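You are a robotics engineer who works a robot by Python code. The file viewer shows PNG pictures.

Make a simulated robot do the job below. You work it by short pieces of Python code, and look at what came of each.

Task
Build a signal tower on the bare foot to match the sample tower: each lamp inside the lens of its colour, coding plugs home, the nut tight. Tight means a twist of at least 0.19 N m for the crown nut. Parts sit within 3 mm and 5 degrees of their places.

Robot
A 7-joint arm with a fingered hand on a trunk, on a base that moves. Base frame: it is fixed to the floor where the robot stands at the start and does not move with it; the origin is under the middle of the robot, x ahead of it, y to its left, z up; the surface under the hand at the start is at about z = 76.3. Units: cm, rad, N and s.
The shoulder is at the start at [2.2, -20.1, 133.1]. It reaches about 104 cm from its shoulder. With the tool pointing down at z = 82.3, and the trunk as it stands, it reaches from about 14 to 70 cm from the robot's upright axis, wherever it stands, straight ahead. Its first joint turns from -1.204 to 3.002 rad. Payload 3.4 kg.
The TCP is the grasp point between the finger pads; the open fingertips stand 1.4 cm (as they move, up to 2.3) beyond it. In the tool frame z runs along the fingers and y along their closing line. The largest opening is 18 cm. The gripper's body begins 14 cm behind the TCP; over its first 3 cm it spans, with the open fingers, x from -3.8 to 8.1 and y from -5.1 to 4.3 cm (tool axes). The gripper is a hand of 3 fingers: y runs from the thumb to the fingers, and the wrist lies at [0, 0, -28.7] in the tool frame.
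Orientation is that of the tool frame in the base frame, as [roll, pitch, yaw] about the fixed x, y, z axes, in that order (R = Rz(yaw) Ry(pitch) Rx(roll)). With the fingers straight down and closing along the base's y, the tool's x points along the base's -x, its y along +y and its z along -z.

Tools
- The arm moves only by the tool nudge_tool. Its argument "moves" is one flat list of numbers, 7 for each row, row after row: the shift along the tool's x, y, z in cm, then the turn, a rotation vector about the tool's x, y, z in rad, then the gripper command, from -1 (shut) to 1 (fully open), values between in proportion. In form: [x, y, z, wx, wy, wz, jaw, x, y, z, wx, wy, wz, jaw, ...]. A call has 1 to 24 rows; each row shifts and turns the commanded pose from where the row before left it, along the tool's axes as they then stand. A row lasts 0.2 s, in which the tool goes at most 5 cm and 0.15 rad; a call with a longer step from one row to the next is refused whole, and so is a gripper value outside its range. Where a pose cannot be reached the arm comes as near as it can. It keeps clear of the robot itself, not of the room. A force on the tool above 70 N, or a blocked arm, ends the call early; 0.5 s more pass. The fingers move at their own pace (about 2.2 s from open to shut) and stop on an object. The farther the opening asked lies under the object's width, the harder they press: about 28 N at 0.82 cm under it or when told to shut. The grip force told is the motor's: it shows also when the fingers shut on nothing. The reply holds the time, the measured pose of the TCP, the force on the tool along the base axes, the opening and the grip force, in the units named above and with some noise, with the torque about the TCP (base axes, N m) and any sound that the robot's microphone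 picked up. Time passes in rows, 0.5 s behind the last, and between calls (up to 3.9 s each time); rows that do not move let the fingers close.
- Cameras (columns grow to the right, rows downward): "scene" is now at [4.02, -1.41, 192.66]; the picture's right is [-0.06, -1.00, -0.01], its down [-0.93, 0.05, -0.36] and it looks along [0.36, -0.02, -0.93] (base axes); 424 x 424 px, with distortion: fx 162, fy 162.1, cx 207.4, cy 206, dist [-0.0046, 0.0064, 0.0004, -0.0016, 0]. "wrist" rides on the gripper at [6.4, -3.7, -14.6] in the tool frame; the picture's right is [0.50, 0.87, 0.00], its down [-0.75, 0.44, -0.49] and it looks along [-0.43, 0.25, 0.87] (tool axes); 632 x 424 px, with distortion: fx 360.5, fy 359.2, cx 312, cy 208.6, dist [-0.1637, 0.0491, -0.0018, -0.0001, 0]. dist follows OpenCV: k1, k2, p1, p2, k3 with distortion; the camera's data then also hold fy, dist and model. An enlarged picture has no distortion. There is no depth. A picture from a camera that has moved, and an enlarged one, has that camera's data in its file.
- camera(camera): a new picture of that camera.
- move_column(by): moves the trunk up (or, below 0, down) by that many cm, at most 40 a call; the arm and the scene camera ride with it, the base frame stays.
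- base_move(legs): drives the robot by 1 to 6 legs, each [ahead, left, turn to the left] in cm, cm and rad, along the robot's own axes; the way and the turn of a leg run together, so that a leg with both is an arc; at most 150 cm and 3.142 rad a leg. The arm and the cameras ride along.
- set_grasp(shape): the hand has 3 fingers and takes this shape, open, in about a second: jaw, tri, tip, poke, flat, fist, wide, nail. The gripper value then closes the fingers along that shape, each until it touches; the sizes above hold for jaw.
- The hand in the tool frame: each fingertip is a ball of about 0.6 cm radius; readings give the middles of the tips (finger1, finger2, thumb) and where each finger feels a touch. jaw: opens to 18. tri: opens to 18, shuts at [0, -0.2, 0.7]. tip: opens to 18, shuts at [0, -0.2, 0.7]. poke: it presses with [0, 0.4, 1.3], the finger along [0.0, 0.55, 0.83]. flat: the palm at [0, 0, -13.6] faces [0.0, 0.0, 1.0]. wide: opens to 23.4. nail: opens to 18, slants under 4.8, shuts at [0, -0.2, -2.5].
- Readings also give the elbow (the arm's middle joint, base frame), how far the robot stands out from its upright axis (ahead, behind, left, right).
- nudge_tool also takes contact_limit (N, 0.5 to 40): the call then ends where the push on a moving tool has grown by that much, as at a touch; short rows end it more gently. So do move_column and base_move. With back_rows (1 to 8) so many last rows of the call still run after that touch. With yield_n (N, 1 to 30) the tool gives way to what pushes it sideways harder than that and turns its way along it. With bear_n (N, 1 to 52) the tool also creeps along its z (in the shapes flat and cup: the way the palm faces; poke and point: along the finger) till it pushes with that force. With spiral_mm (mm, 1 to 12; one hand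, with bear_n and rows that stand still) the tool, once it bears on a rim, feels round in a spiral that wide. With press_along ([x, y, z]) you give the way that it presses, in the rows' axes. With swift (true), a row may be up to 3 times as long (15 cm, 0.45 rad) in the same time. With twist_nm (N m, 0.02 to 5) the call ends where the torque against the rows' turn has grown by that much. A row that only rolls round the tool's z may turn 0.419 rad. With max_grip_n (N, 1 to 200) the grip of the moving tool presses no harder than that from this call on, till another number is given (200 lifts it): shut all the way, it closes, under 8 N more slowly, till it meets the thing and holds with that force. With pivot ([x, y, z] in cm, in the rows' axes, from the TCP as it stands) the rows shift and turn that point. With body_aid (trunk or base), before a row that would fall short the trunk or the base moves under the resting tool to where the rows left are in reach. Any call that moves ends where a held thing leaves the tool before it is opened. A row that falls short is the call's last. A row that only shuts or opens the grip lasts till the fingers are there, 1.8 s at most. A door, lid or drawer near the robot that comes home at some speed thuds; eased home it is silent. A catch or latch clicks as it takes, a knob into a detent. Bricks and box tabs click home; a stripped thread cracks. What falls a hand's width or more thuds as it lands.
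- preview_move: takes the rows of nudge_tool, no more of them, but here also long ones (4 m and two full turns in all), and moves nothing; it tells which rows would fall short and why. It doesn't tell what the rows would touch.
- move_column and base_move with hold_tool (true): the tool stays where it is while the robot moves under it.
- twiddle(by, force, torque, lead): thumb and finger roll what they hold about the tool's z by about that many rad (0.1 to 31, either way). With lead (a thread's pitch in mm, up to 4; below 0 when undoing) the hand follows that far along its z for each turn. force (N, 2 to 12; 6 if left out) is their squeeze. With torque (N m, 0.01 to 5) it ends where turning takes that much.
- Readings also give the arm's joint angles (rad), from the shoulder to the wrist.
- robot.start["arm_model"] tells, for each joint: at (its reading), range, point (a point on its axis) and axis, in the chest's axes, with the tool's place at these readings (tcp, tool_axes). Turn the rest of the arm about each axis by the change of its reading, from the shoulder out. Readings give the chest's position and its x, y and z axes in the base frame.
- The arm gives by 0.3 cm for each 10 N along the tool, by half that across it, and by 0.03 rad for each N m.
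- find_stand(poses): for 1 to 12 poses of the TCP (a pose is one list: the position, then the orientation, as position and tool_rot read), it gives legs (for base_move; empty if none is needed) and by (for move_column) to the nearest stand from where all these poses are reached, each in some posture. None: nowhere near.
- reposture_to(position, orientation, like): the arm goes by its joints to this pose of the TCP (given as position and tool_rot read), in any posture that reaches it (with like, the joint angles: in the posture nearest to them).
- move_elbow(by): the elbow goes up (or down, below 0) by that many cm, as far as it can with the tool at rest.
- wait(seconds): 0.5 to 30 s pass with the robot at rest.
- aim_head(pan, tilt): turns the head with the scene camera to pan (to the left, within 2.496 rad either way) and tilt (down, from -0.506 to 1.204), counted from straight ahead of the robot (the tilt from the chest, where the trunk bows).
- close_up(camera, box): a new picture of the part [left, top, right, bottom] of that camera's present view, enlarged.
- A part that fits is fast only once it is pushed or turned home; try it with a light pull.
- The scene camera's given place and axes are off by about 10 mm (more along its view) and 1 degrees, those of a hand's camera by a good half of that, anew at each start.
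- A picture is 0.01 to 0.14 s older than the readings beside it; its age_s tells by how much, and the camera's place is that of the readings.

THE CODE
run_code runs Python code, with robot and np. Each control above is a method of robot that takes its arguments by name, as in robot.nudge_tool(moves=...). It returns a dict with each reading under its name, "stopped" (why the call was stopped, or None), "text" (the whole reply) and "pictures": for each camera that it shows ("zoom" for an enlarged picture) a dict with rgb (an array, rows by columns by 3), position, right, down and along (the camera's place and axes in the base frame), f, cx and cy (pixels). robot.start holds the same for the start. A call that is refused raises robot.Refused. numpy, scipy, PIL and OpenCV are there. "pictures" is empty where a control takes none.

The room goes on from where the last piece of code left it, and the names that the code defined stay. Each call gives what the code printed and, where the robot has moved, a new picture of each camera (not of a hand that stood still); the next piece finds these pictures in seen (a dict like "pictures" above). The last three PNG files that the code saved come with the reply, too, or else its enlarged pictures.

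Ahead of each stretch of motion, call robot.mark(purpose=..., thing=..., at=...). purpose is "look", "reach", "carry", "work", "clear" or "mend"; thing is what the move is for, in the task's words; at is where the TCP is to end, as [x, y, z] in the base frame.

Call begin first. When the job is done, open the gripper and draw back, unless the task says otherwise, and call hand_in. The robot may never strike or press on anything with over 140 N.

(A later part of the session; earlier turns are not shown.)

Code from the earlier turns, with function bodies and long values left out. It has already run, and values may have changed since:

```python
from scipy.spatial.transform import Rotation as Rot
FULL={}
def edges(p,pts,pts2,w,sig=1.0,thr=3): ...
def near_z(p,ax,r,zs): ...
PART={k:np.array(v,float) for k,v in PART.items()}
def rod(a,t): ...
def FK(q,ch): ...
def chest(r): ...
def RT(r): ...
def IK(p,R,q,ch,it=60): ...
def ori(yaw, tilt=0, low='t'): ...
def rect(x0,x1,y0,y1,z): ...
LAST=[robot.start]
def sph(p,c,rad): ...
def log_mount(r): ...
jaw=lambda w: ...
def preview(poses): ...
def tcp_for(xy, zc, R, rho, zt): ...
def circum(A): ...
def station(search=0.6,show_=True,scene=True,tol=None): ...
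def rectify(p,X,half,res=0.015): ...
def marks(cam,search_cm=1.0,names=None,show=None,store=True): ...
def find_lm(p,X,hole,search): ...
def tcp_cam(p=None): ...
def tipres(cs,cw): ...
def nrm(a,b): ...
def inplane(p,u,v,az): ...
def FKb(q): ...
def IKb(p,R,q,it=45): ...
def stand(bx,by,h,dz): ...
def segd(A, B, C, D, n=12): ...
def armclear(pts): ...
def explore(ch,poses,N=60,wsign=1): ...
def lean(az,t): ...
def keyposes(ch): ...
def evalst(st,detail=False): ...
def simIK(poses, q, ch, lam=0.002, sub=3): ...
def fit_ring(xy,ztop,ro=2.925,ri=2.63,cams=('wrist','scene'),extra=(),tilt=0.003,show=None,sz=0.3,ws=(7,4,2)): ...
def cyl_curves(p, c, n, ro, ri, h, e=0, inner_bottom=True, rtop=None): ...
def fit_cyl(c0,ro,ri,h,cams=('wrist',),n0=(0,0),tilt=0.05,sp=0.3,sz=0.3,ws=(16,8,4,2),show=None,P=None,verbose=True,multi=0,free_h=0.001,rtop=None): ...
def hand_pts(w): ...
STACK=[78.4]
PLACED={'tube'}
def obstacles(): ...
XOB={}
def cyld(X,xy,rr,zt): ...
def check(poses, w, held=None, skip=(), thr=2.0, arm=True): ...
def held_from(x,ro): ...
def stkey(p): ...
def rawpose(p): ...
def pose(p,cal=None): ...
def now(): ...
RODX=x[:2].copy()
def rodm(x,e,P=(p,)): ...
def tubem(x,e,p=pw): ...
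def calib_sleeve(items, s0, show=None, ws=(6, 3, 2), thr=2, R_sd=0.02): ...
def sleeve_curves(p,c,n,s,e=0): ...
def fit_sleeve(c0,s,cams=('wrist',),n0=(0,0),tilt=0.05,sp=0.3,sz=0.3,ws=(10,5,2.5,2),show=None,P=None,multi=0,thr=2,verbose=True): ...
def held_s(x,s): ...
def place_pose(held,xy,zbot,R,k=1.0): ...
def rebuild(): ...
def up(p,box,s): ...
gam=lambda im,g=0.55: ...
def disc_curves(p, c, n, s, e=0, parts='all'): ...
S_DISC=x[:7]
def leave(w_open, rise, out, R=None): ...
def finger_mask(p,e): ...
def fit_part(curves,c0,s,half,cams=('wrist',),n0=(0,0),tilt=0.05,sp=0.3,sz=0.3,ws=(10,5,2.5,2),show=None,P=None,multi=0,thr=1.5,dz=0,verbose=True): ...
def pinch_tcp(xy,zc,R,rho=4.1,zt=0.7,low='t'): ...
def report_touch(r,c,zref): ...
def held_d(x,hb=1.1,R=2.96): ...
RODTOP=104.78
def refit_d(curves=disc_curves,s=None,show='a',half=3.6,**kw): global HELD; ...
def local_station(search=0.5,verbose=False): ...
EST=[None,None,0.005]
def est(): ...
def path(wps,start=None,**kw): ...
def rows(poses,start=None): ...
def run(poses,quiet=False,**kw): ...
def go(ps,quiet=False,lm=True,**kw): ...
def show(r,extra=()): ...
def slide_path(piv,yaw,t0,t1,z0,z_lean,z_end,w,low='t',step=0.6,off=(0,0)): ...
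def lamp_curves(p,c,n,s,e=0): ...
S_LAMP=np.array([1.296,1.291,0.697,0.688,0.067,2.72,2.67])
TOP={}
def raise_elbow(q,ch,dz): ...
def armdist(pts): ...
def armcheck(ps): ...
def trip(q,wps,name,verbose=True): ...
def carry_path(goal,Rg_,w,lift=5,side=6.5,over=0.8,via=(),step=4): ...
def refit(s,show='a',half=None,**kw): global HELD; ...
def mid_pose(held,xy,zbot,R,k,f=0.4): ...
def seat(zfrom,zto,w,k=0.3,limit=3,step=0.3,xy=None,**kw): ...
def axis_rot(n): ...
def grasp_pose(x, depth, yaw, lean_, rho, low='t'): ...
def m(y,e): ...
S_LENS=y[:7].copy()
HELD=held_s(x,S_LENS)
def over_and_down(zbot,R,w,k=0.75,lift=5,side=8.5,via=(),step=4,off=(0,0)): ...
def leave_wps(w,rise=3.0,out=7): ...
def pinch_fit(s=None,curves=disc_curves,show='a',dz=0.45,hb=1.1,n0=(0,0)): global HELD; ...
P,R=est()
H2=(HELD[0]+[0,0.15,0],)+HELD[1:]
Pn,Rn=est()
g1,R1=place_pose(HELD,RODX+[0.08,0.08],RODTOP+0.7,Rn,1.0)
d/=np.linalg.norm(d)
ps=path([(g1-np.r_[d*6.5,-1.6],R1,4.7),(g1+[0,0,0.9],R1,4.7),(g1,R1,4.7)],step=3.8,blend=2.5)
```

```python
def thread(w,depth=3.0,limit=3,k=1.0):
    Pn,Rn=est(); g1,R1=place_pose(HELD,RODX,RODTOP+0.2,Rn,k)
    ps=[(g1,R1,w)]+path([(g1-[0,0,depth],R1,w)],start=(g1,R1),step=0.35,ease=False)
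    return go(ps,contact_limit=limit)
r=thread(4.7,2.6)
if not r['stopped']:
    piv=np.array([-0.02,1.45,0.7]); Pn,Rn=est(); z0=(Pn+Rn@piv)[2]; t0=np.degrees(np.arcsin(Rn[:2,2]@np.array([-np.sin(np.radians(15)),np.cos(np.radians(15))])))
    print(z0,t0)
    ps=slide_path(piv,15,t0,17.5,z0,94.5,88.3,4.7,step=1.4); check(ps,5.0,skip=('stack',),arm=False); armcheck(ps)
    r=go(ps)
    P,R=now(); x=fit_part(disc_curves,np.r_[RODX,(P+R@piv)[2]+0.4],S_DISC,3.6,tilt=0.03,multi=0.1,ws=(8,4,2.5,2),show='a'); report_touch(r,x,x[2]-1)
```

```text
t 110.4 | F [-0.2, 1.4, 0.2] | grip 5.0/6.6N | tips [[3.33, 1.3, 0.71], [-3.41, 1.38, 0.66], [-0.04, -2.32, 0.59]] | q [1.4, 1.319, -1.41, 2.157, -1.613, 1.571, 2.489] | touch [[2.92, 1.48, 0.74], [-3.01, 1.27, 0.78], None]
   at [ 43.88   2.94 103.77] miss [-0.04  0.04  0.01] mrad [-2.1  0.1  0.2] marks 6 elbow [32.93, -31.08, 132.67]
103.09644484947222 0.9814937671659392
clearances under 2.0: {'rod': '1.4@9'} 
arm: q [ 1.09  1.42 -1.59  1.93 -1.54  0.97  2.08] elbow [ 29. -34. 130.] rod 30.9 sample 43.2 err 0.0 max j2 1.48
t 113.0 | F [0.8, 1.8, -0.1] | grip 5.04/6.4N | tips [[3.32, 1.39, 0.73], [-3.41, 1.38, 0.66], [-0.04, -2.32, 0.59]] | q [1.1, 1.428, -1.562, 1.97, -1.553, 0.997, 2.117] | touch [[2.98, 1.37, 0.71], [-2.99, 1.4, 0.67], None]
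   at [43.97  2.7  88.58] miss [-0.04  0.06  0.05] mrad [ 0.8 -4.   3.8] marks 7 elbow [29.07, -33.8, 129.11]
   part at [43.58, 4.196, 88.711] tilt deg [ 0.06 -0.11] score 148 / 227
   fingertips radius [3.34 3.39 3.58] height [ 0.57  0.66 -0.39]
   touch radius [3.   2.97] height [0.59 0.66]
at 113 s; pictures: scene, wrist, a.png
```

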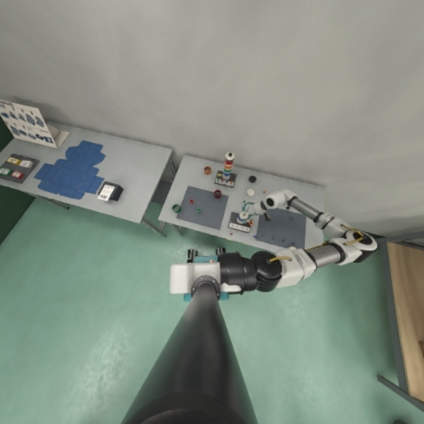

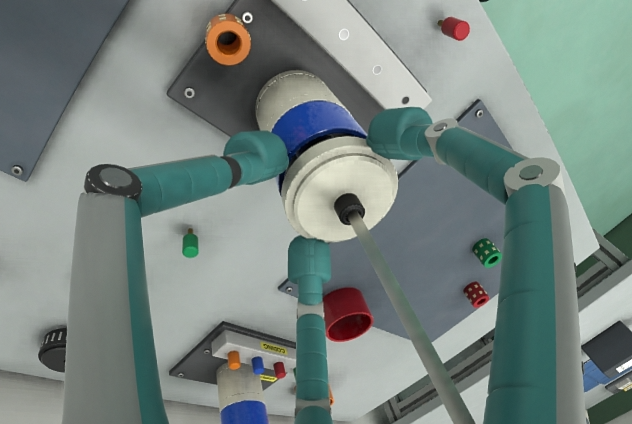

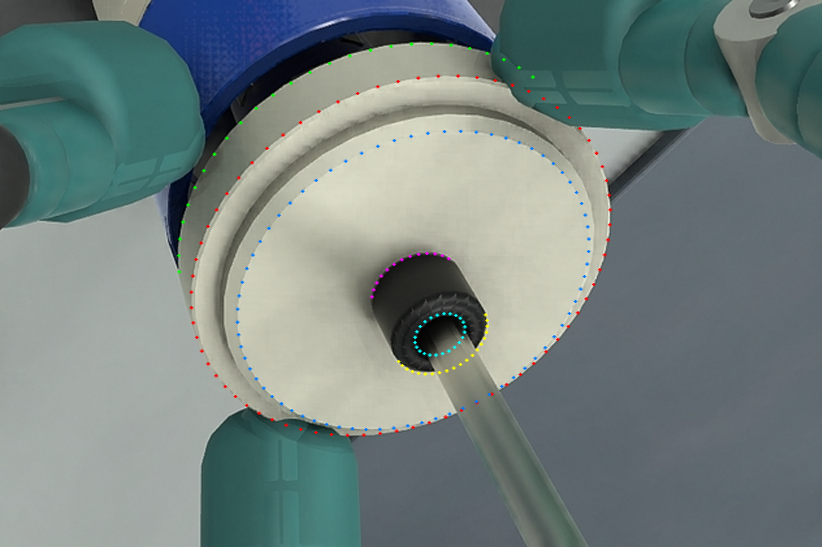

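```python
P,R=est()
r=go(path([(P-[0,0,1.6],R,4.7)],step=0.3,ease=False),contact_limit=3.5)
P,R=now(); x=fit_part(disc_curves,np.r_[RODX,(P+R@piv)[2]+0.4],S_DISC,3.6,tilt=0.03,multi=0.1,ws=(8,4,2.5,2),show='a'); report_touch(r,x,x[2]-1)
# plan the trip to the green lamp
STACK[0]=88.0
Pn,Rn=est(); u=-Rn[:2,2]; u=np.r_[u/np.linalg.norm(u),0]
for yaw,t in ((5,24),(30,24),(-15,24),(10,0)):
    Rl=ori(yaw,t,'t'); gl=tcp_for(PART['lampG'],78.7,Rl,1.87,0.7)
    ps=path([(Pn+[0,0,3],Rn,8.0),(Pn+u*0.5+[0,0,12],Rn,8.0),(np.r_[RODX+u[:2]*1.5,108],Rn,4.2),(np.r_[43.5,12,110],Rn,4.2),(gl+[0,-3,14],Rl,4.2),(gl+[0,0,5],Rl,4.2),(gl,Rl,4.2)],blend=3)
    print(yaw,t); check(ps,4.2,arm=False,skip=('stack',)); armcheck(ps)
```

```text
STOP stopped in row 6: the force on the tool changed by as much as was aske | t 115.0 | F [-0.7, 0.1, 2.2] | grip 5.05/6.4N | tips [[3.32, 1.39, 0.73], [-3.41, 1.38, 0.66], [-0.04, -2.32, 0.59]] | q [1.079, 1.414, -1.569, 1.951, -1.564, 0.97, 2.11] | touch [[2.85, 1.47, 0.72], [-3.03, 1.42, 0.64], None]
   at [44.    2.71 87.27] miss [ 0.02  0.03 -0.  ] mrad [ 1.4 -1.5  0.3] marks 6 elbow [29.07, -33.64, 128.65]
   part at [43.611, 4.212, 87.444] tilt deg [ 0.09 -0.15] score 147 / 227
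   fingertips radius [3.33 3.4  3.58] height [ 0.53  0.63 -0.43]
   touch radius [2.87 3.01] height [0.57 0.66]
5 24
clearances under 2.0: {'rod': '1.3@0', 'lampG': '0.6@16'} 
arm: q [ 0.79  0.61 -1.27  1.69 -2.08  1.07  2.8 ] elbow [ 38. -11. 110.] rod 2.1 sample 33.9 err 0.0 max j2 1.53
30 24
clearances under 2.0: {'rod': '1.3@0', 'lampG': '0.6@16'} 
arm: q [ 1.02  0.58 -1.54  1.51 -1.7   0.99  2.24] elbow [ 42.  -9. 115.] rod 6.9 sample 28.9 err 0.0 max j2 1.53
-15 24
clearances under 2.0: {'rod': '1.3@0', 'lampG': '0.6@16'} 
arm: q [ 1.62  0.36 -2.53  1.6  -1.13  0.18  2.93] elbow [ 47.   0. 132.] rod 16.6 sample 30.5 err 8.3 max j2 1.53
10 0
clearances under 2.0: {'rod': '1.3@0', 'lampG': '0.7@17'} 
arm: q [ 0.95  0.33 -1.36  1.5  -2.15  1.52  2.87] elbow [ 41.   0. 112.] rod 6.1 sample 35.1 err 0.0 max j2 1.53
at 115 s; pictures: scene, wrist, a.png
```

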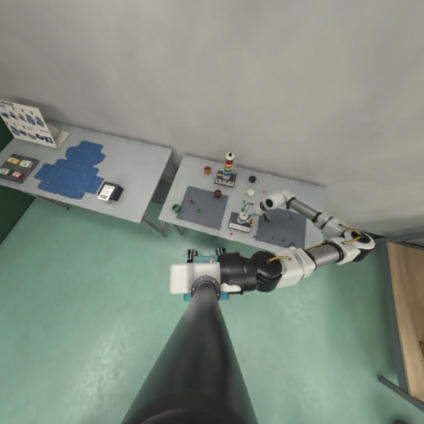

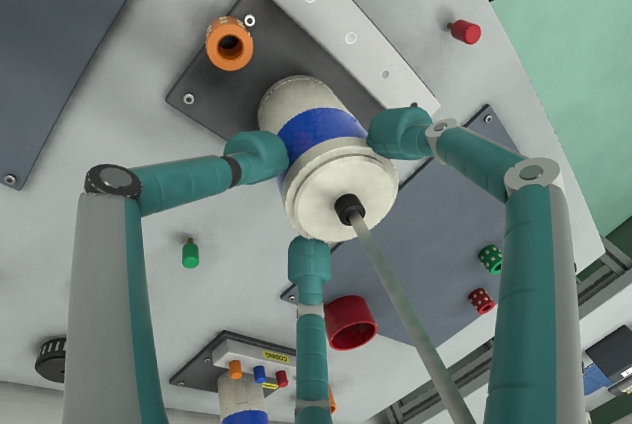

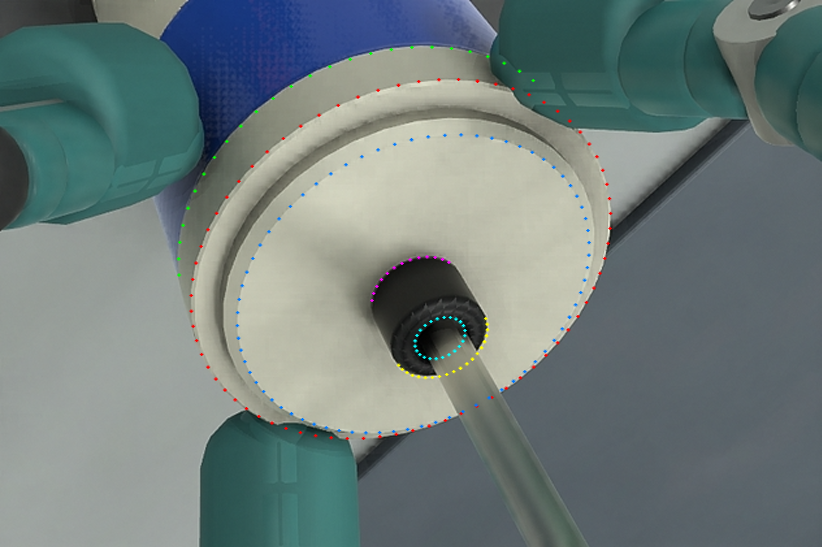

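```python
ch=chest(LAST[0]); q=np.array(LAST[0]['joint angles'])
for name,yaw,mid in (('over',30,'o'),('over',55,'o'),('far side',30,'f'),('far side',55,'f')):
    Rl=ori(yaw,25,'t'); gl=tcp_for(PART['lampG'],78.7,Rl,1.87,0.7)
    if mid=='o': W=[(Pn+[0,0,3],Rn),(Pn+u*0.5+[0,0,12],Rn),(np.r_[RODX+u[:2]*1.5,108],Rn),(np.r_[43.5,12,110],Rl),(gl+[0,0,20],Rl)]
    else: W=[(Pn+[0,0,3],Rn),(Pn+u*6+[1,0,5],Rn),(np.array([55,3,95]),Rl),(np.array([53,20,96]),Rl),(gl+[0,0,17],Rl)]
    print(name,yaw); q1=trip(q,W,'hover'); trip(q1,[(gl,Rl)],'down')
    for dz in (6,10):
        q2=raise_elbow(q1,ch,dz); q3=trip(q2,[(gl,Rl)],'up%d down'%dz); q4=trip(q3,[(gl+[0,0,6],Rl),(np.r_[43,11,109.5],Rl),(np.r_[RODX,109],ori(30,22)),(np.r_[RODX,90.5],ori(30,22))],'seat')
```

```text
over 30
  hover   14 [ 1.3   0.67 -1.46  1.77 -1.51  1.22  2.43] elbow [ 45. -11. 125.] err 0.0 margin 0.44 rod 20 j2max 1.53
  down    6 [ 1.03  0.59 -1.57  1.51 -1.66  0.96  2.22] elbow [ 42.  -9. 116.] err 0.0 margin 0.59 rod 7 j2max 0.66
  up6 down 6 [ 1.22  0.56 -1.86  1.51 -1.49  0.78  2.22] elbow [ 45.  -7. 120.] err 0.0 margin 0.61 rod 10 j2max 0.66
  seat    16 [ 1.42  1.39 -1.9   1.89 -1.34  1.02  1.74] elbow [ 31. -33. 131.] err 0.0 margin 0.51 rod 12 j2max 1.47
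  up10 down 6 [ 1.34  0.53 -2.04  1.51 -1.36  0.67  2.2 ] elbow [ 46.  -6. 123.] err 0.0 margin 0.53 rod 12 j2max 0.63
  seat    16 [ 1.63  1.37 -2.14  1.89 -1.3   0.97  1.73] elbow [ 31. -32. 132.] err 0.0 margin 0.43 rod 14 j2max 1.46
over 55
  hover   17 [ 1.31  0.56 -1.45  1.58 -1.39  1.39  1.92] elbow [ 46.  -7. 124.] err 0.0 margin 0.40 rod 20 j2max 1.53
  down    6 [ 1.05  0.48 -1.55  1.32 -1.52  1.15  1.69] elbow [ 43.  -5. 115.] err 0.0 margin 0.65 rod 8 j2max 0.56
  up6 down 6 [ 1.22  0.46 -1.85  1.32 -1.3   0.99  1.66] elbow [ 45.  -3. 120.] err 0.0 margin 0.72 rod 12 j2max 0.56
  seat    18 [ 1.44  1.39 -1.92  1.89 -1.34  1.02  1.74] elbow [ 31. -33. 131.] err 0.0 margin 0.52 rod 13 j2max 1.47
  up10 down 6 [ 1.33  0.43 -2.03  1.33 -1.15  0.88  1.62] elbow [ 46.  -2. 123.] err 0.0 margin 0.53 rod 14 j2max 0.53
  seat    18 [ 1.66  1.37 -2.18  1.89 -1.3   0.97  1.73] elbow [ 31. -32. 132.] err 0.0 margin 0.39 rod 15 j2max 1.46
far side 30
  hover   14 [ 1.31  0.67 -1.54  1.75 -1.52  1.14  2.41] elbow [ 45. -10. 125.] err 0.0 margin 0.55 rod 19 j2max 1.52
  down    6 [ 1.07  0.59 -1.63  1.51 -1.63  0.92  2.23] elbow [ 43.  -9. 117.] err 0.0 margin 0.61 rod 8 j2max 0.66
  up6 down 6 [ 1.26  0.55 -1.92  1.51 -1.44  0.74  2.22] elbow [ 45.  -7. 122.] err 0.0 margin 0.64 rod 11 j2max 0.64
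  seat    16 [ 1.5   1.38 -1.98  1.89 -1.33  1.    1.74] elbow [ 31. -33. 131.] err 0.0 margin 0.51 rod 13 j2max 1.47
  up10 down 6 [ 1.38  0.51 -2.1   1.52 -1.3   0.63  2.18] elbow [ 46.  -5. 125.] err 0.0 margin 0.46 rod 13 j2max 0.60
  seat    16 [ 1.71  1.36 -2.23  1.89 -1.29  0.95  1.72] elbow [ 32. -32. 133.] err 0.0 margin 0.34 rod 15 j2max 1.46
far side 55
  hover   17 [ 1.3   0.56 -1.52  1.56 -1.39  1.32  1.89] elbow [ 46.  -7. 124.] err 0.0 margin 0.51 rod 19 j2max 1.52
  down    6 [ 1.08  0.48 -1.6   1.32 -1.49  1.13  1.69] elbow [ 43.  -4. 116.] err 0.0 margin 0.71 rod 8 j2max 0.56
  up6 down 6 [ 1.25  0.46 -1.89  1.32 -1.27  0.96  1.65] elbow [ 45.  -3. 121.] err 0.0 margin 0.67 rod 12 j2max 0.55
  seat    18 [ 1.5   1.38 -1.98  1.89 -1.33  1.    1.74] elbow [ 31. -33. 131.] err 0.0 margin 0.52 rod 14 j2max 1.47
  up10 down 6 [ 1.36  0.42 -2.08  1.34 -1.1   0.85  1.6 ] elbow [ 46.  -2. 124.] err 0.0 margin 0.48 rod 14 j2max 0.51
  seat    18 [ 1.73  1.36 -2.26  1.89 -1.28  0.95  1.72] elbow [ 32. -32. 133.] err 0.0 margin 0.31 rod 16 j2max 1.46
at 115 s; pictures: none, as the robot has not moved
```

```python
Rl=ori(38,25,'t'); gl=tcp_for(PART['lampG'],78.7,Rl,1.87,0.7); hv=gl+[0,0,17]
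Pn,Rn=est()
ps=path([(Pn+[0,0,3],Rn,8.0),(Pn+u*0.6+[0,0,12],Rn,8.0),(np.r_[RODX+u[:2]*1.8,108],ori(18,20),4.2),(np.r_[43.5,12,110],ori(25,22),4.2),(hv+[0.5,-5,6],Rl,4.2),(hv,Rl,4.2)],blend=3)
check(ps,4.2,arm=False,skip=('stack',)); armcheck(ps); preview(ps)
robot.mark(purpose='clear',thing='second lamp disc',at=(Pn+[0,0,12]).tolist())
r=run([(Pn,Rn,8.0)])
robot.mark(purpose='reach',thing='green lamp',at=gl.tolist())
r=go(ps,lm=False)
r=robot.move_elbow(by=12); show(r,['elbow'])
def settle():
    n=local_station(); P,R=now(); EST[0]=0.3*EST[0]+0.7*P; EST[1]=R; EST[2]=0.006; print('   at',P,'marks',n)
settle()
x=fit_part(sleeve_curves,np.r_[PART['lampG'],79.55],S_LAMP,2.3,dz=-1.3,tilt=0.002,sz=0.08,multi=0.2,ws=(10,5,3,2),thr=2,show='a'); XL=x
gl=tcp_for(x[:2],79.55-0.85,Rl,1.87,0.7); ps=path([(gl+[0,0,5],Rl,4.2),(gl+[0,0,0.45],Rl,4.2)],step=4); check(ps,4.2,arm=False); armcheck(ps)
```

```text
clearances under 2.0: {'rod': '1.3@0'} 
arm: q [ 1.25  0.63 -1.46  1.69 -1.5   1.23  2.23] elbow [ 45.  -9. 123.] rod 18.2 sample 32.3 err 0.0 max j2 1.54
15 rows: every row is in reach | fingertips at the last pose, as now bent (base frame): [[37.5, 35.0, 96.3], [42.8, 39.1, 96.3], [42.2, 34.4, 94.8]]
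t 116.1 | F [-0.1, -1.0, 0.8] | grip 8.05/0.0N | tips [[4.01, 2.4, 0.66], [-4.08, 2.29, 0.69], [0.03, -4.51, 0.7]] | q [1.079, 1.414, -1.569, 1.951, -1.566, 0.97, 2.112] | mean force [-0.05, 0.12, 0.25]
t 119.6 | F [0.0, -0.3, 0.3] | grip 4.28/0.0N | tips [[2.36, 1.47, 0.72], [-2.42, 1.25, 0.7], [-0.06, -2.84, 0.72]] | q [1.258, 0.623, -1.456, 1.689, -1.508, 1.241, 2.255]
   at [41.19 35.96 96.43] miss [0.27 0.26 0.1 ] mrad [-0.1 -0.4 -6.6] marks 0 elbow [45.15, -8.96, 122.91]
t 121.2 | F [-0.3, 0.1, -0.1] | grip 4.28/0.2N | tips [[2.36, 1.47, 0.72], [-2.42, 1.25, 0.7], [-0.06, -2.84, 0.72]] | q [1.634, 0.576, -2.023, 1.691, -1.18, 0.867, 2.154] | elbow [46.9, -6.78, 135.12]
   at [41.08 35.86 96.39] marks 2
   part at [40.647, 36.005, 79.43] tilt deg [-0.01  0.26] score 163 / 212
clearances under 2.0: {'lampG': '0.5@4'} 
arm: q [ 1.34  0.5  -2.08  1.45 -1.23  0.7   1.96] elbow [ 46.  -4. 125.] rod 13.6 sample 27.3 err 0.0 max j2 0.59
at 121 s; pictures: scene, wrist, a.png
```

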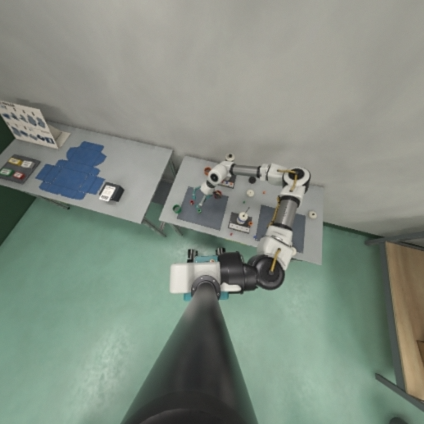

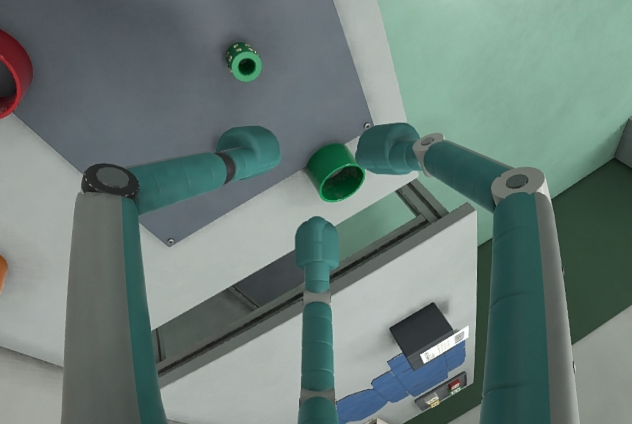

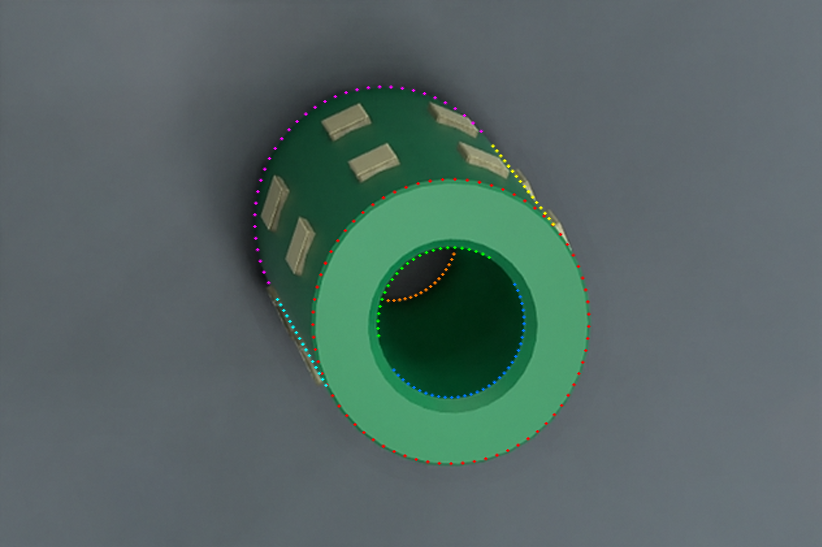

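```python
def pick_lamp(XL,Rl,ztop,depth=0.85,f=8):
    global HELD
    gl=tcp_for(XL[:2],ztop-depth,Rl,1.87,0.7)
    r=go(path([(gl+[0,0,5],Rl,4.2),(gl+[0,0,0.45],Rl,4.2)],step=4))
    x=fit_part(sleeve_curves,np.r_[XL[:2],ztop],S_LAMP,2.3,dz=-1.3,tilt=0.002,sz=0.04,multi=0.2,ws=(12,6,3,2),thr=2,show='b')
    if np.linalg.norm(x[:2]-XL[:2])>0.35: print('odd fit'); return None
    g=tcp_for(x[:2],0.5*(ztop+x[2])-depth,Rl,1.87,0.7)
    r=go([(g,Rl,3.3),(g,Rl,0.0)],max_grip_n=f)
    x=fit_part(sleeve_curves,x[:3],S_LAMP,2.3,dz=-1.3,tilt=0.08,sz=0.15,multi=0.15,ws=(12,6,3,2),thr=2,show='a'); report_touch(r,x,x[2]-2.75)
    HELD=held_s(x,S_LAMP); print(HELD[:2],'lean',np.degrees(np.arccos(-HELD[1][2]))); return x
x=pick_lamp(XL,Rl,79.5)
```

```text
t 122.9 | F [0.6, -0.1, 0.2] | grip 4.28/0.1N | tips [[2.36, 1.47, 0.72], [-2.42, 1.25, 0.7], [-0.06, -2.84, 0.72]] | q [1.333, 0.485, -2.066, 1.45, -1.258, 0.7, 1.99]
   at [40.73 35.61 79.47] miss [-0.16 -0.09 -0.26] mrad [2.1 0.1 2. ] marks 0 elbow [46.19, -3.97, 124.35]
   part at [40.767, 35.894, 79.473] tilt deg [-0.   -0.02] score 150 / 196
t 124.3 | F [0.2, -0.3, -0.3] | grip 2.43/8.3N | tips [[1.52, 0.85, 0.63], [-1.64, 0.9, 0.74], [0.01, -1.59, 0.68]] | q [1.328, 0.487, -2.065, 1.438, -1.253, 0.702, 1.977] | touch [[1.21, 0.78, 0.56], [-1.25, 0.74, 0.66], [0.02, -1.2, 0.86]]
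   at [41.13 35.6  79.18] miss [ 0.13  0.01 -0.09] mrad [1.6 0.1 0.6] marks 0 elbow [45.91, -3.95, 124.25]
   part at [40.866, 35.846, 79.461] tilt deg [ 2.2  -2.88] score 112 / 196
   fingertips radius [1.61 1.87 1.51] height [2.26 2.19 1.18]
   touch radius [1.29 1.44 1.08] height [2.3  2.19 1.19]
(array([ 0.06, -0.57,  2.46]), array([-0.  ,  0.37, -0.93])) lean 21.453548890145683
at 124 s; pictures: scene, wrist, b.png, a.png
```

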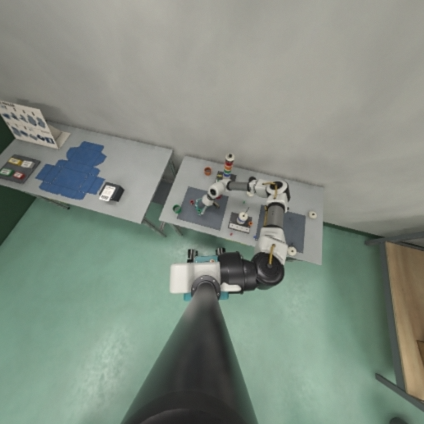

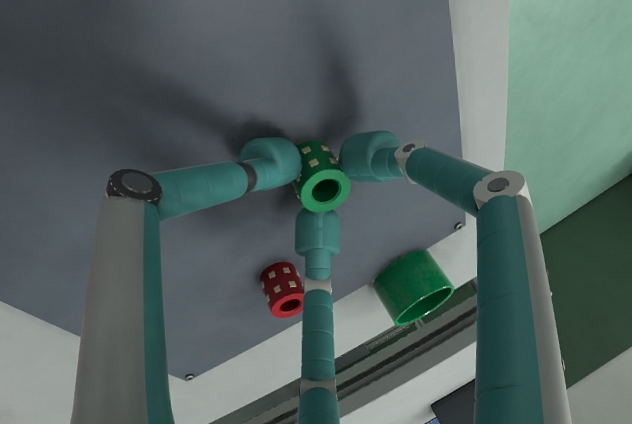

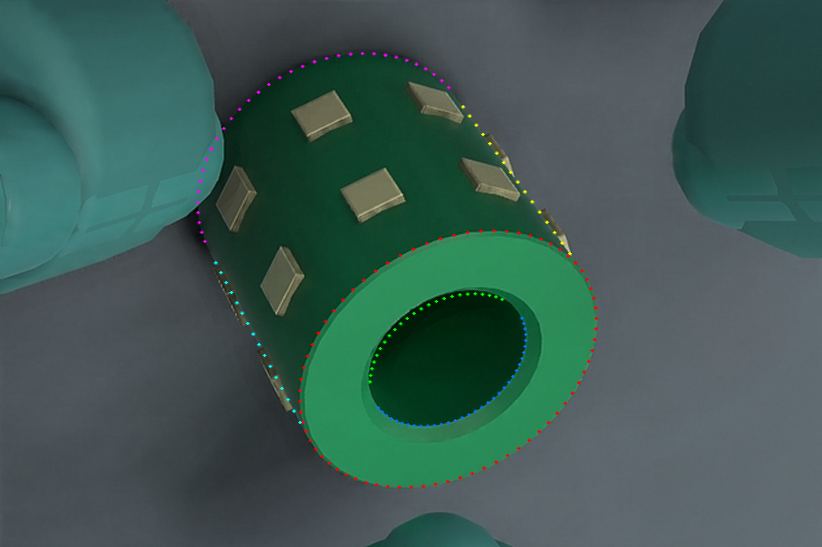

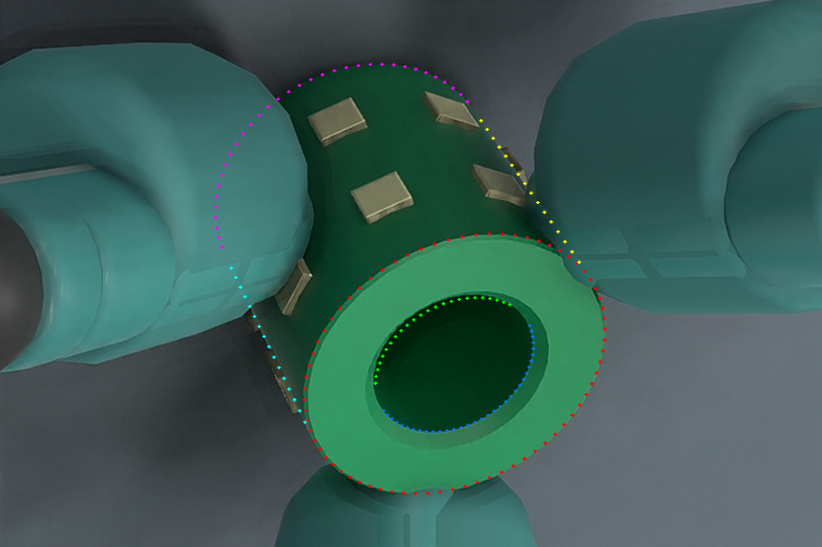

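```python
PLACED.add('lampG')
Rz=lambda a:Rot.from_euler('z',a,degrees=True).as_matrix()
Pn,Rn=est(); g1,R1=place_pose(HELD,RODX+[0.05,0.05],RODTOP+0.9,Rz(-8)@Rn,0.9)
ps=carry_path(g1,R1,0,lift=7,side=5.5,over=0.6); check(ps,2.5,HELD,arm=False); armcheck(ps); preview(ps)
robot.mark(purpose='carry',thing='green lamp',at=place_pose(HELD,RODX,87.95,R1,0)[0].tolist())
r=go(ps); x=refit(S_LAMP,'b')
def lamp_down(zseat,k=0.3):
    Pn,Rn=est()
    p1,R1=mid_pose(HELD,RODX,RODTOP-0.8,Rn,k,0.2); p2,_=mid_pose(HELD,RODX,zseat+1.6,R1,0,0.3)
    ps=path([(p1,R1,0)],step=1,ease=False)+path([(p2,R1,0)],start=(p1,R1),step=3); check(ps,2.5,skip=('stack',),arm=False)
    r=go(ps); return refit(S_LAMP)
P,R=now(); off=np.linalg.norm((P+R@HELD[0])[:2]-RODX)
if not r['stopped'] and off<0.5 and np.degrees(np.arccos(-HELD[1][2]))>18.5: x=lamp_down(87.95)
```

```text
clearances under 2.0: {'rod': '1.7@12', 'held-rod': '1.2@13'} 
arm: q [ 1.97  1.47 -2.04  1.99 -1.2   1.37  1.85] elbow [ 28. -34. 136.] rod 14.4 sample 27.2 err 0.0 max j2 1.47
14 rows: every row is in reach | fingertips at the last pose, as now bent (base frame): [[42.0, 4.1, 108.1], [44.8, 5.7, 108.0], [44.5, 2.9, 107.1]]
t 127.7 | F [0.2, 1.3, -0.1] | grip 2.47/8.2N | tips [[1.6, 0.98, 0.67], [-1.49, 0.92, 0.77], [-0.07, -1.63, 0.62]] | q [1.88, 1.457, -1.934, 2.002, -1.211, 1.375, 1.88] | touch [[1.26, 0.86, 0.58], [-1.2, 0.86, 0.51], [-0.01, -1.23, 0.76]]
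   at [ 43.93   3.75 108.27] miss [ 0.02 -0.18  0.1 ] mrad [ 1.1 -1.   5.6] marks 6 elbow [28.54, -34.21, 135.27]
   part at [43.694, 4.052, 108.569] tilt deg [ 0.36 -0.95] score 109 / 196
   bottom centre [43.676, 4.097, 105.819] off the rod [0.065, -0.088] in tool [ 0.05 -0.52  2.43] [ 0.    0.36 -0.93] lean 20.8
clearances under 2.0: {'rod': '0.8@2'} 
t 130.0 | F [-0.1, 0.2, -0.4] | grip 2.47/8.0N | tips [[1.6, 0.98, 0.67], [-1.49, 0.92, 0.77], [0.01, -1.47, 0.61]] | q [1.607, 1.381, -2.072, 1.916, -1.328, 1.018, 1.765] | touch [[1.15, 0.8, 0.6], [-1.27, 0.83, 0.58], [-0.01, -1.22, 0.83]]
   at [43.77  3.92 92.15] miss [-0.08  0.06  0.14] mrad [ 2.7  1.8 -0.4] marks 6 elbow [31.08, -32.68, 132.42]
   part at [43.545, 4.216, 92.455] tilt deg [ 0.52 -1.32] score 105 / 196
   bottom centre [43.52, 4.279, 89.706] off the rod [-0.091, 0.095] in tool [ 0.04 -0.5   2.43] [ 0.    0.35 -0.94] lean 20.3
at 130 s; pictures: scene, wrist, b.png, a.png
```

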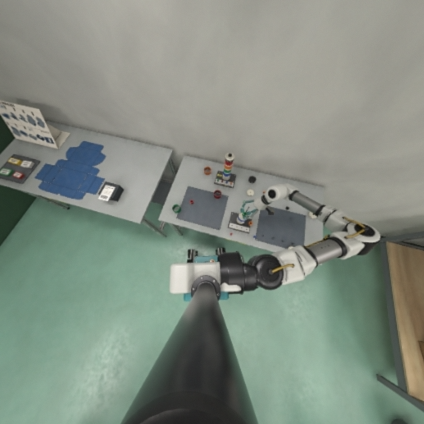

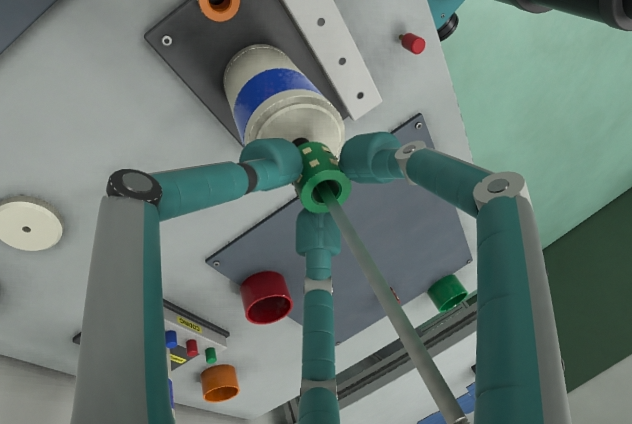

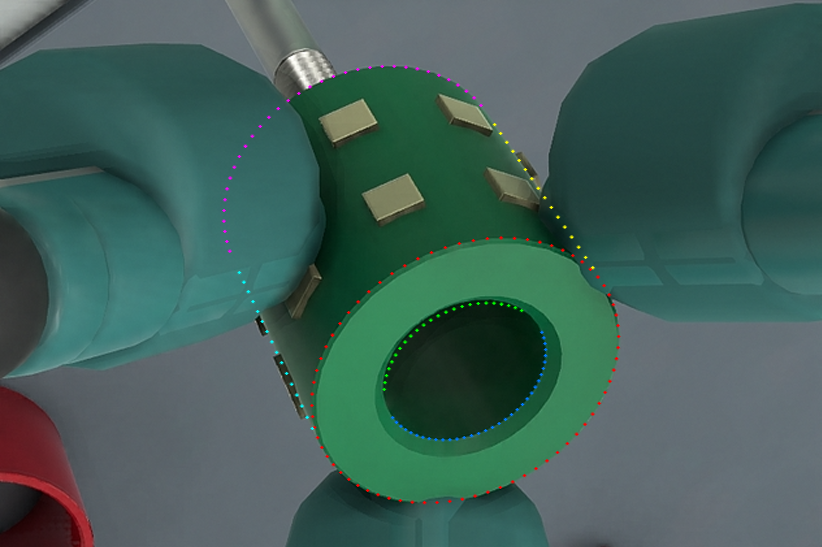

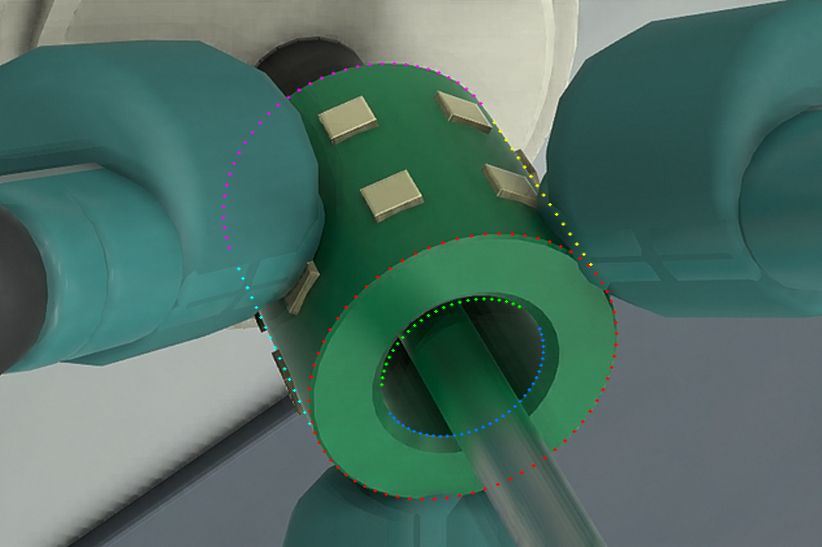

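```python
r=seat(89.25,87.6,0,k=0.3,limit=3.5); x=refit(S_LAMP)
```

```text
STOP stopped in row 7: the force on the tool changed by as much as was aske | t 132.1 | F [-0.3, 0.1, 1.3] | grip 2.46/8.1N | tips [[1.66, 0.99, 0.74], [-1.53, 1.01, 0.6], [0.01, -1.47, 0.61]] | q [1.573, 1.358, -2.077, 1.894, -1.34, 0.984, 1.759] | touch [[1.22, 0.9, 0.66], [-1.23, 0.77, 0.5], [0.0, -1.08, 0.77]] | heard snap
   at [43.83  3.92 90.41] miss [-0.02  0.08 -0.  ] mrad [-0.9  1.1  0. ] marks 6 elbow [31.38, -32.27, 132.15]
   part at [43.571, 4.266, 90.754] tilt deg [0.04 0.01] score 104 / 196
   bottom centre [43.569, 4.265, 88.004] off the rod [-0.043, 0.081] in tool [ 0.05 -0.47  2.4 ] [ 0.    0.36 -0.93] lean 21.2
at 132 s; pictures: scene, wrist, a.png
```

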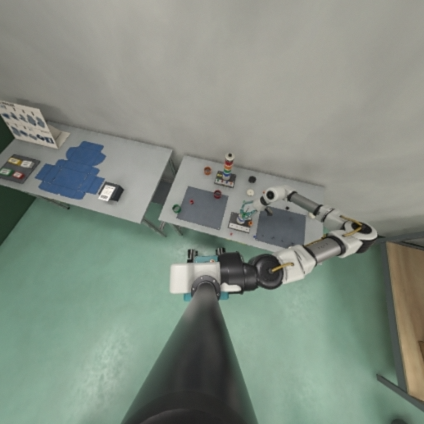

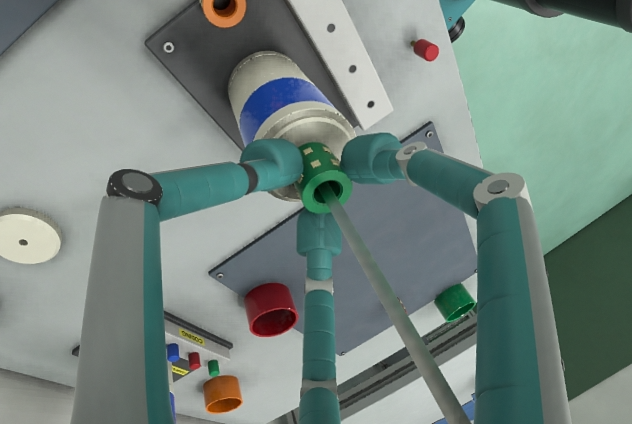

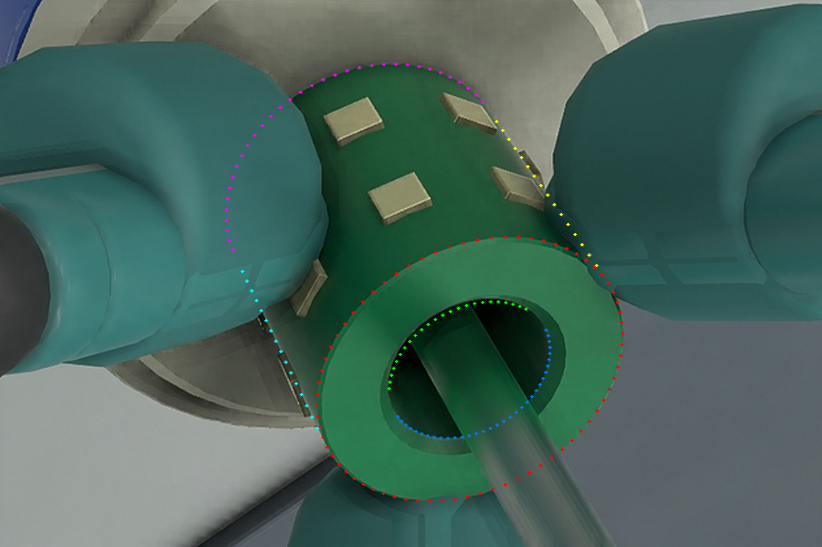

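```python
XOB['lamp']=(RODX,1.35,90.8)
Pn,Rn=est(); u=-Rn[:2,2]; u=np.r_[u/np.linalg.norm(u),0]
gG,RG=grasp_pose(TOP['lensG'],1.12,27,23.5,3.55); nG=nrm(*TOP['lensG'][3:5])
ps=path([(Pn+[0,0,3],Rn,4.2),(Pn+u*0.6+[0,0,10],Rn,4.2),(np.r_[RODX+u[:2]*1.8,107.8],Rn,7.7),(np.r_[43,12,109.5],Rn,7.7),(gG+[0.5,-4,13],RG,7.7),(gG+nG*7,RG,7.7),(gG+nG*4.6,RG,7.7)],blend=3)
check(ps,4.2,arm=False,skip=('stack','lensG'));check(ps,7.7,arm=False,skip=('stack',)); armcheck(ps+path([(gG,RG,7.7)],start=ps[-1][:2])); preview(ps+[(gG,RG,7.7)])
robot.mark(purpose='clear',thing='green lamp',at=(Pn+[0,0,10]).tolist())
r=run([(Pn,Rn,4.2)])
robot.mark(purpose='reach',thing='green lens',at=gG.tolist())
r=go(ps)
x=fit_part(sleeve_curves,TOP['lensG'][:3],S_LENS,4,dz=-1.8,n0=TOP['lensG'][3:5],tilt=0.05,sz=0.2,multi=0.25,ws=(12,6,3,2),thr=2,show='a',cams=('wrist',)); XL=x
```

```text
clearances under 2.0: {'rod': '1.3@5', 'lamp': '0.6@0'} 
clearances under 2.0: {'rod': '1.3@0', 'lensG': '1.6@18'} 
arm: q [ 1.32  0.04 -1.99  1.12 -1.36  0.85  2.45] elbow [ 43.  13. 123.] rod 19.9 sample 34.7 err 0.0 max j2 1.47
20 rows: every row is in reach | fingertips at the last pose, as now bent (base frame): [[35.5, 52.6, 79.6], [38.3, 54.0, 79.5], [38.0, 51.2, 78.9]]
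t 133.2 | F [0.3, -0.2, -0.8] | grip 4.21/0.1N | tips [[2.28, 1.39, 0.64], [-2.27, 1.44, 0.62], [-0.05, -2.69, 0.62]] | q [1.573, 1.358, -2.077, 1.894, -1.34, 0.983, 1.759] | mean force [-0.21, -0.07, 0.56]
t 137.5 | F [0.6, 0.7, -0.7] | grip 7.68/0.1N | tips [[3.98, 2.14, 0.74], [-3.91, 2.22, 0.73], [-0.01, -4.56, 0.56]] | q [1.381, 0.056, -1.937, 1.187, -1.375, 0.918, 2.512]
   at [37.17 52.71 84.69] miss [ 0.01 -0.02  0.  ] mrad [-2.5  3.  -3.3] marks 1 elbow [44.31, 12.65, 125.42]
   part at [36.961, 52.876, 80.252] tilt deg [-0.49  8.41] score 172 / 226
at 138 s; pictures: scene, wrist, a.png
```

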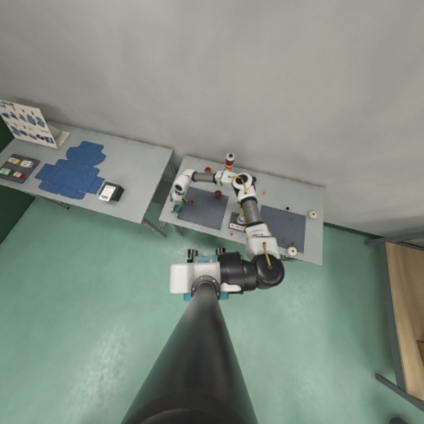

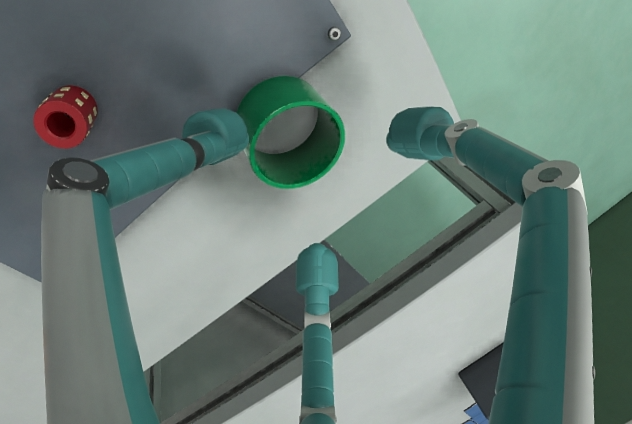

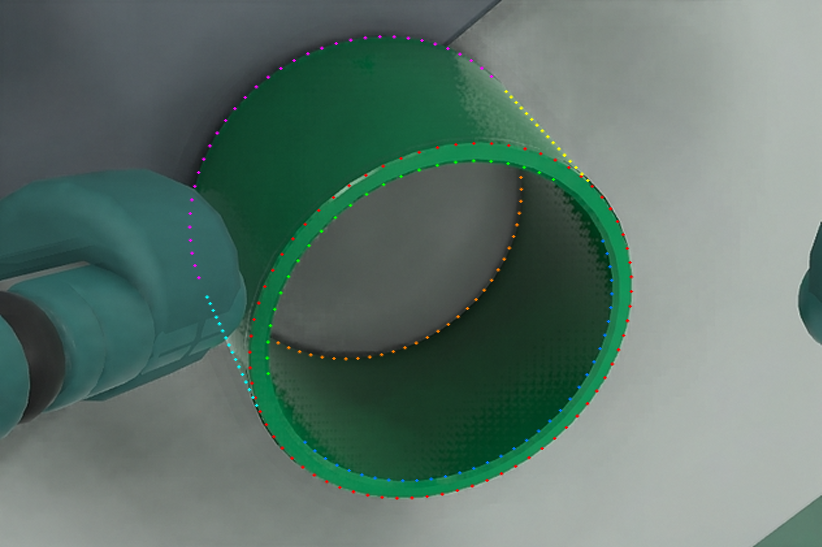

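```python
def pick_lens(XL,yaw,lean_,depth=1.12,low='t',w=7.7,f=9):
    global HELD
    P,R=now(); o,_=pose(FULL['wrist']); XL=XL.copy(); d=XL[:3]-o; XL[:3]-=d/np.linalg.norm(d)*0.18
    g,Rg_=grasp_pose(XL,depth,yaw,lean_,3.55 if lean_>15 else 3.4,low); n=nrm(XL[3],XL[4])
    ps=path([(g+n*3,Rg_,w),(g+n*0.3,Rg_,w)],step=2.5)+[(g,Rg_,6.8),(g,Rg_,0.0)]
    check(ps,w,arm=False); armcheck(ps)
    r=go(ps,max_grip_n=f)
    x=fit_part(sleeve_curves,XL[:3],S_LENS,4,dz=-1.8,n0=XL[3:5],tilt=0.08,sz=0.2,multi=0.2,ws=(12,6,3,2),thr=2,show='a'); report_touch(r,x,x[2]-3.78)
    HELD=held_s(x,S_LENS); print(HELD[:2],'lean',np.degrees(np.arccos(-HELD[1][2]))); return x
x=pick_lens(XL,27,23.5)
```

```text
clearances under 2.0: {'lensG': '0.5@1'} 
arm: q [ 1.31  0.03 -1.97  1.11 -1.39  0.89  2.47] elbow [ 43.  14. 123.] rod 20.4 sample 35.1 err 0.0 max j2 0.06
t 139.9 | F [-0.1, 0.0, -0.8] | grip 5.5/9.4N | tips [[3.03, 1.82, 0.82], [-3.18, 1.79, 0.75], [0.03, -3.01, 0.68]] | q [1.311, 0.012, -1.972, 1.089, -1.4, 0.894, 2.478] | touch [[2.74, 1.56, 0.6], [-2.78, 1.52, 0.67], [0.07, -2.58, 0.85]]
   at [37.22 52.4  79.78] miss [ 0.07  0.06 -0.19] mrad [ 3.1 -0.7 -2.8] marks 1 elbow [42.57, 14.12, 122.64]
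   part at [36.882, 53.117, 80.314] tilt deg [0.58 5.46] score 165 / 220
   fingertips radius [3.28 3.34 3.5 ] height [3.13 2.84 1.77]
   touch radius [2.9  2.87 3.04] height [3.25 2.86 1.73]
(array([-0.01, -0.42,  3.24]), array([ 0.  ,  0.35, -0.94])) lean 20.586854773721857
at 140 s; pictures: scene, wrist, a.png
```

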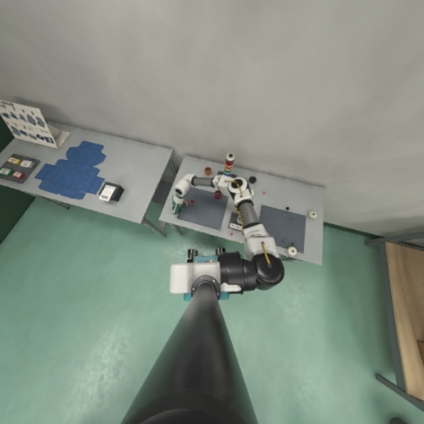

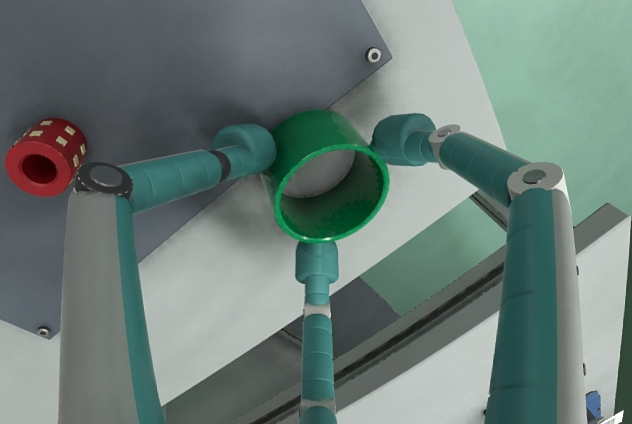

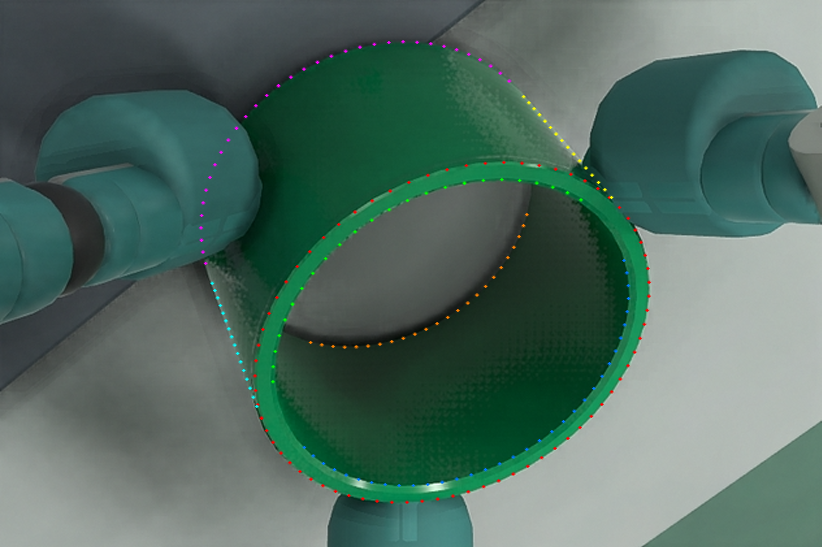

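```python
PLACED.add('lensG')
Pn,Rn=est(); _,Rup=place_pose(HELD,RODX,0,Rn,1)
ps=over_and_down(88.7,Rup,0,lift=6); check(ps,5.7,HELD,arm=False,skip=('stack','lamp')); armcheck(ps); preview(ps)
robot.mark(purpose='carry',thing='green lens',at=place_pose(HELD,RODX,87.45,Rup,0)[0].tolist())
r=go(ps); x=refit(S_LENS,multi=0.2)
```

```text
clearances under 2.0: {'held-rod': '1.9@16'} 
arm: q [ 1.61  1.4  -2.09  1.91 -1.34  0.99  1.79] elbow [ 30. -33. 133.] rod 21.4 sample 35.3 err 0.0 max j2 1.49
22 rows: every row is in reach | fingertips at the last pose, as now bent (base frame): [[40.6, 3.9, 91.8], [46.2, 6.8, 91.8], [45.3, 1.3, 90.1]]
t 144.9 | F [-0.3, -0.2, -1.1] | grip 5.39/9.3N | tips [[3.12, 1.86, 0.68], [-3.15, 1.97, 0.69], [-0.06, -2.86, 0.65]] | q [1.461, 1.4, -1.911, 1.918, -1.386, 1.031, 1.841] | touch [[2.73, 1.74, 0.63], [-2.75, 1.9, 0.68], [-0.01, -2.56, 0.73]]
   at [44.16  3.31 91.8 ] miss [ 0.2  -0.22 -0.08] mrad [-3.8 -4.4 -0.9] marks 5 elbow [30.3, -32.96, 132.11]
   part at [43.797, 4.064, 92.451] tilt deg [-0.03 -0.61] score 157 / 222
   bottom centre [43.799, 4.104, 88.678] off the rod [0.187, -0.081] in tool [-0.05 -0.26  3.23] [ 0.01  0.34 -0.94] lean 19.8
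at 145 s; pictures: scene, wrist, a.png
```

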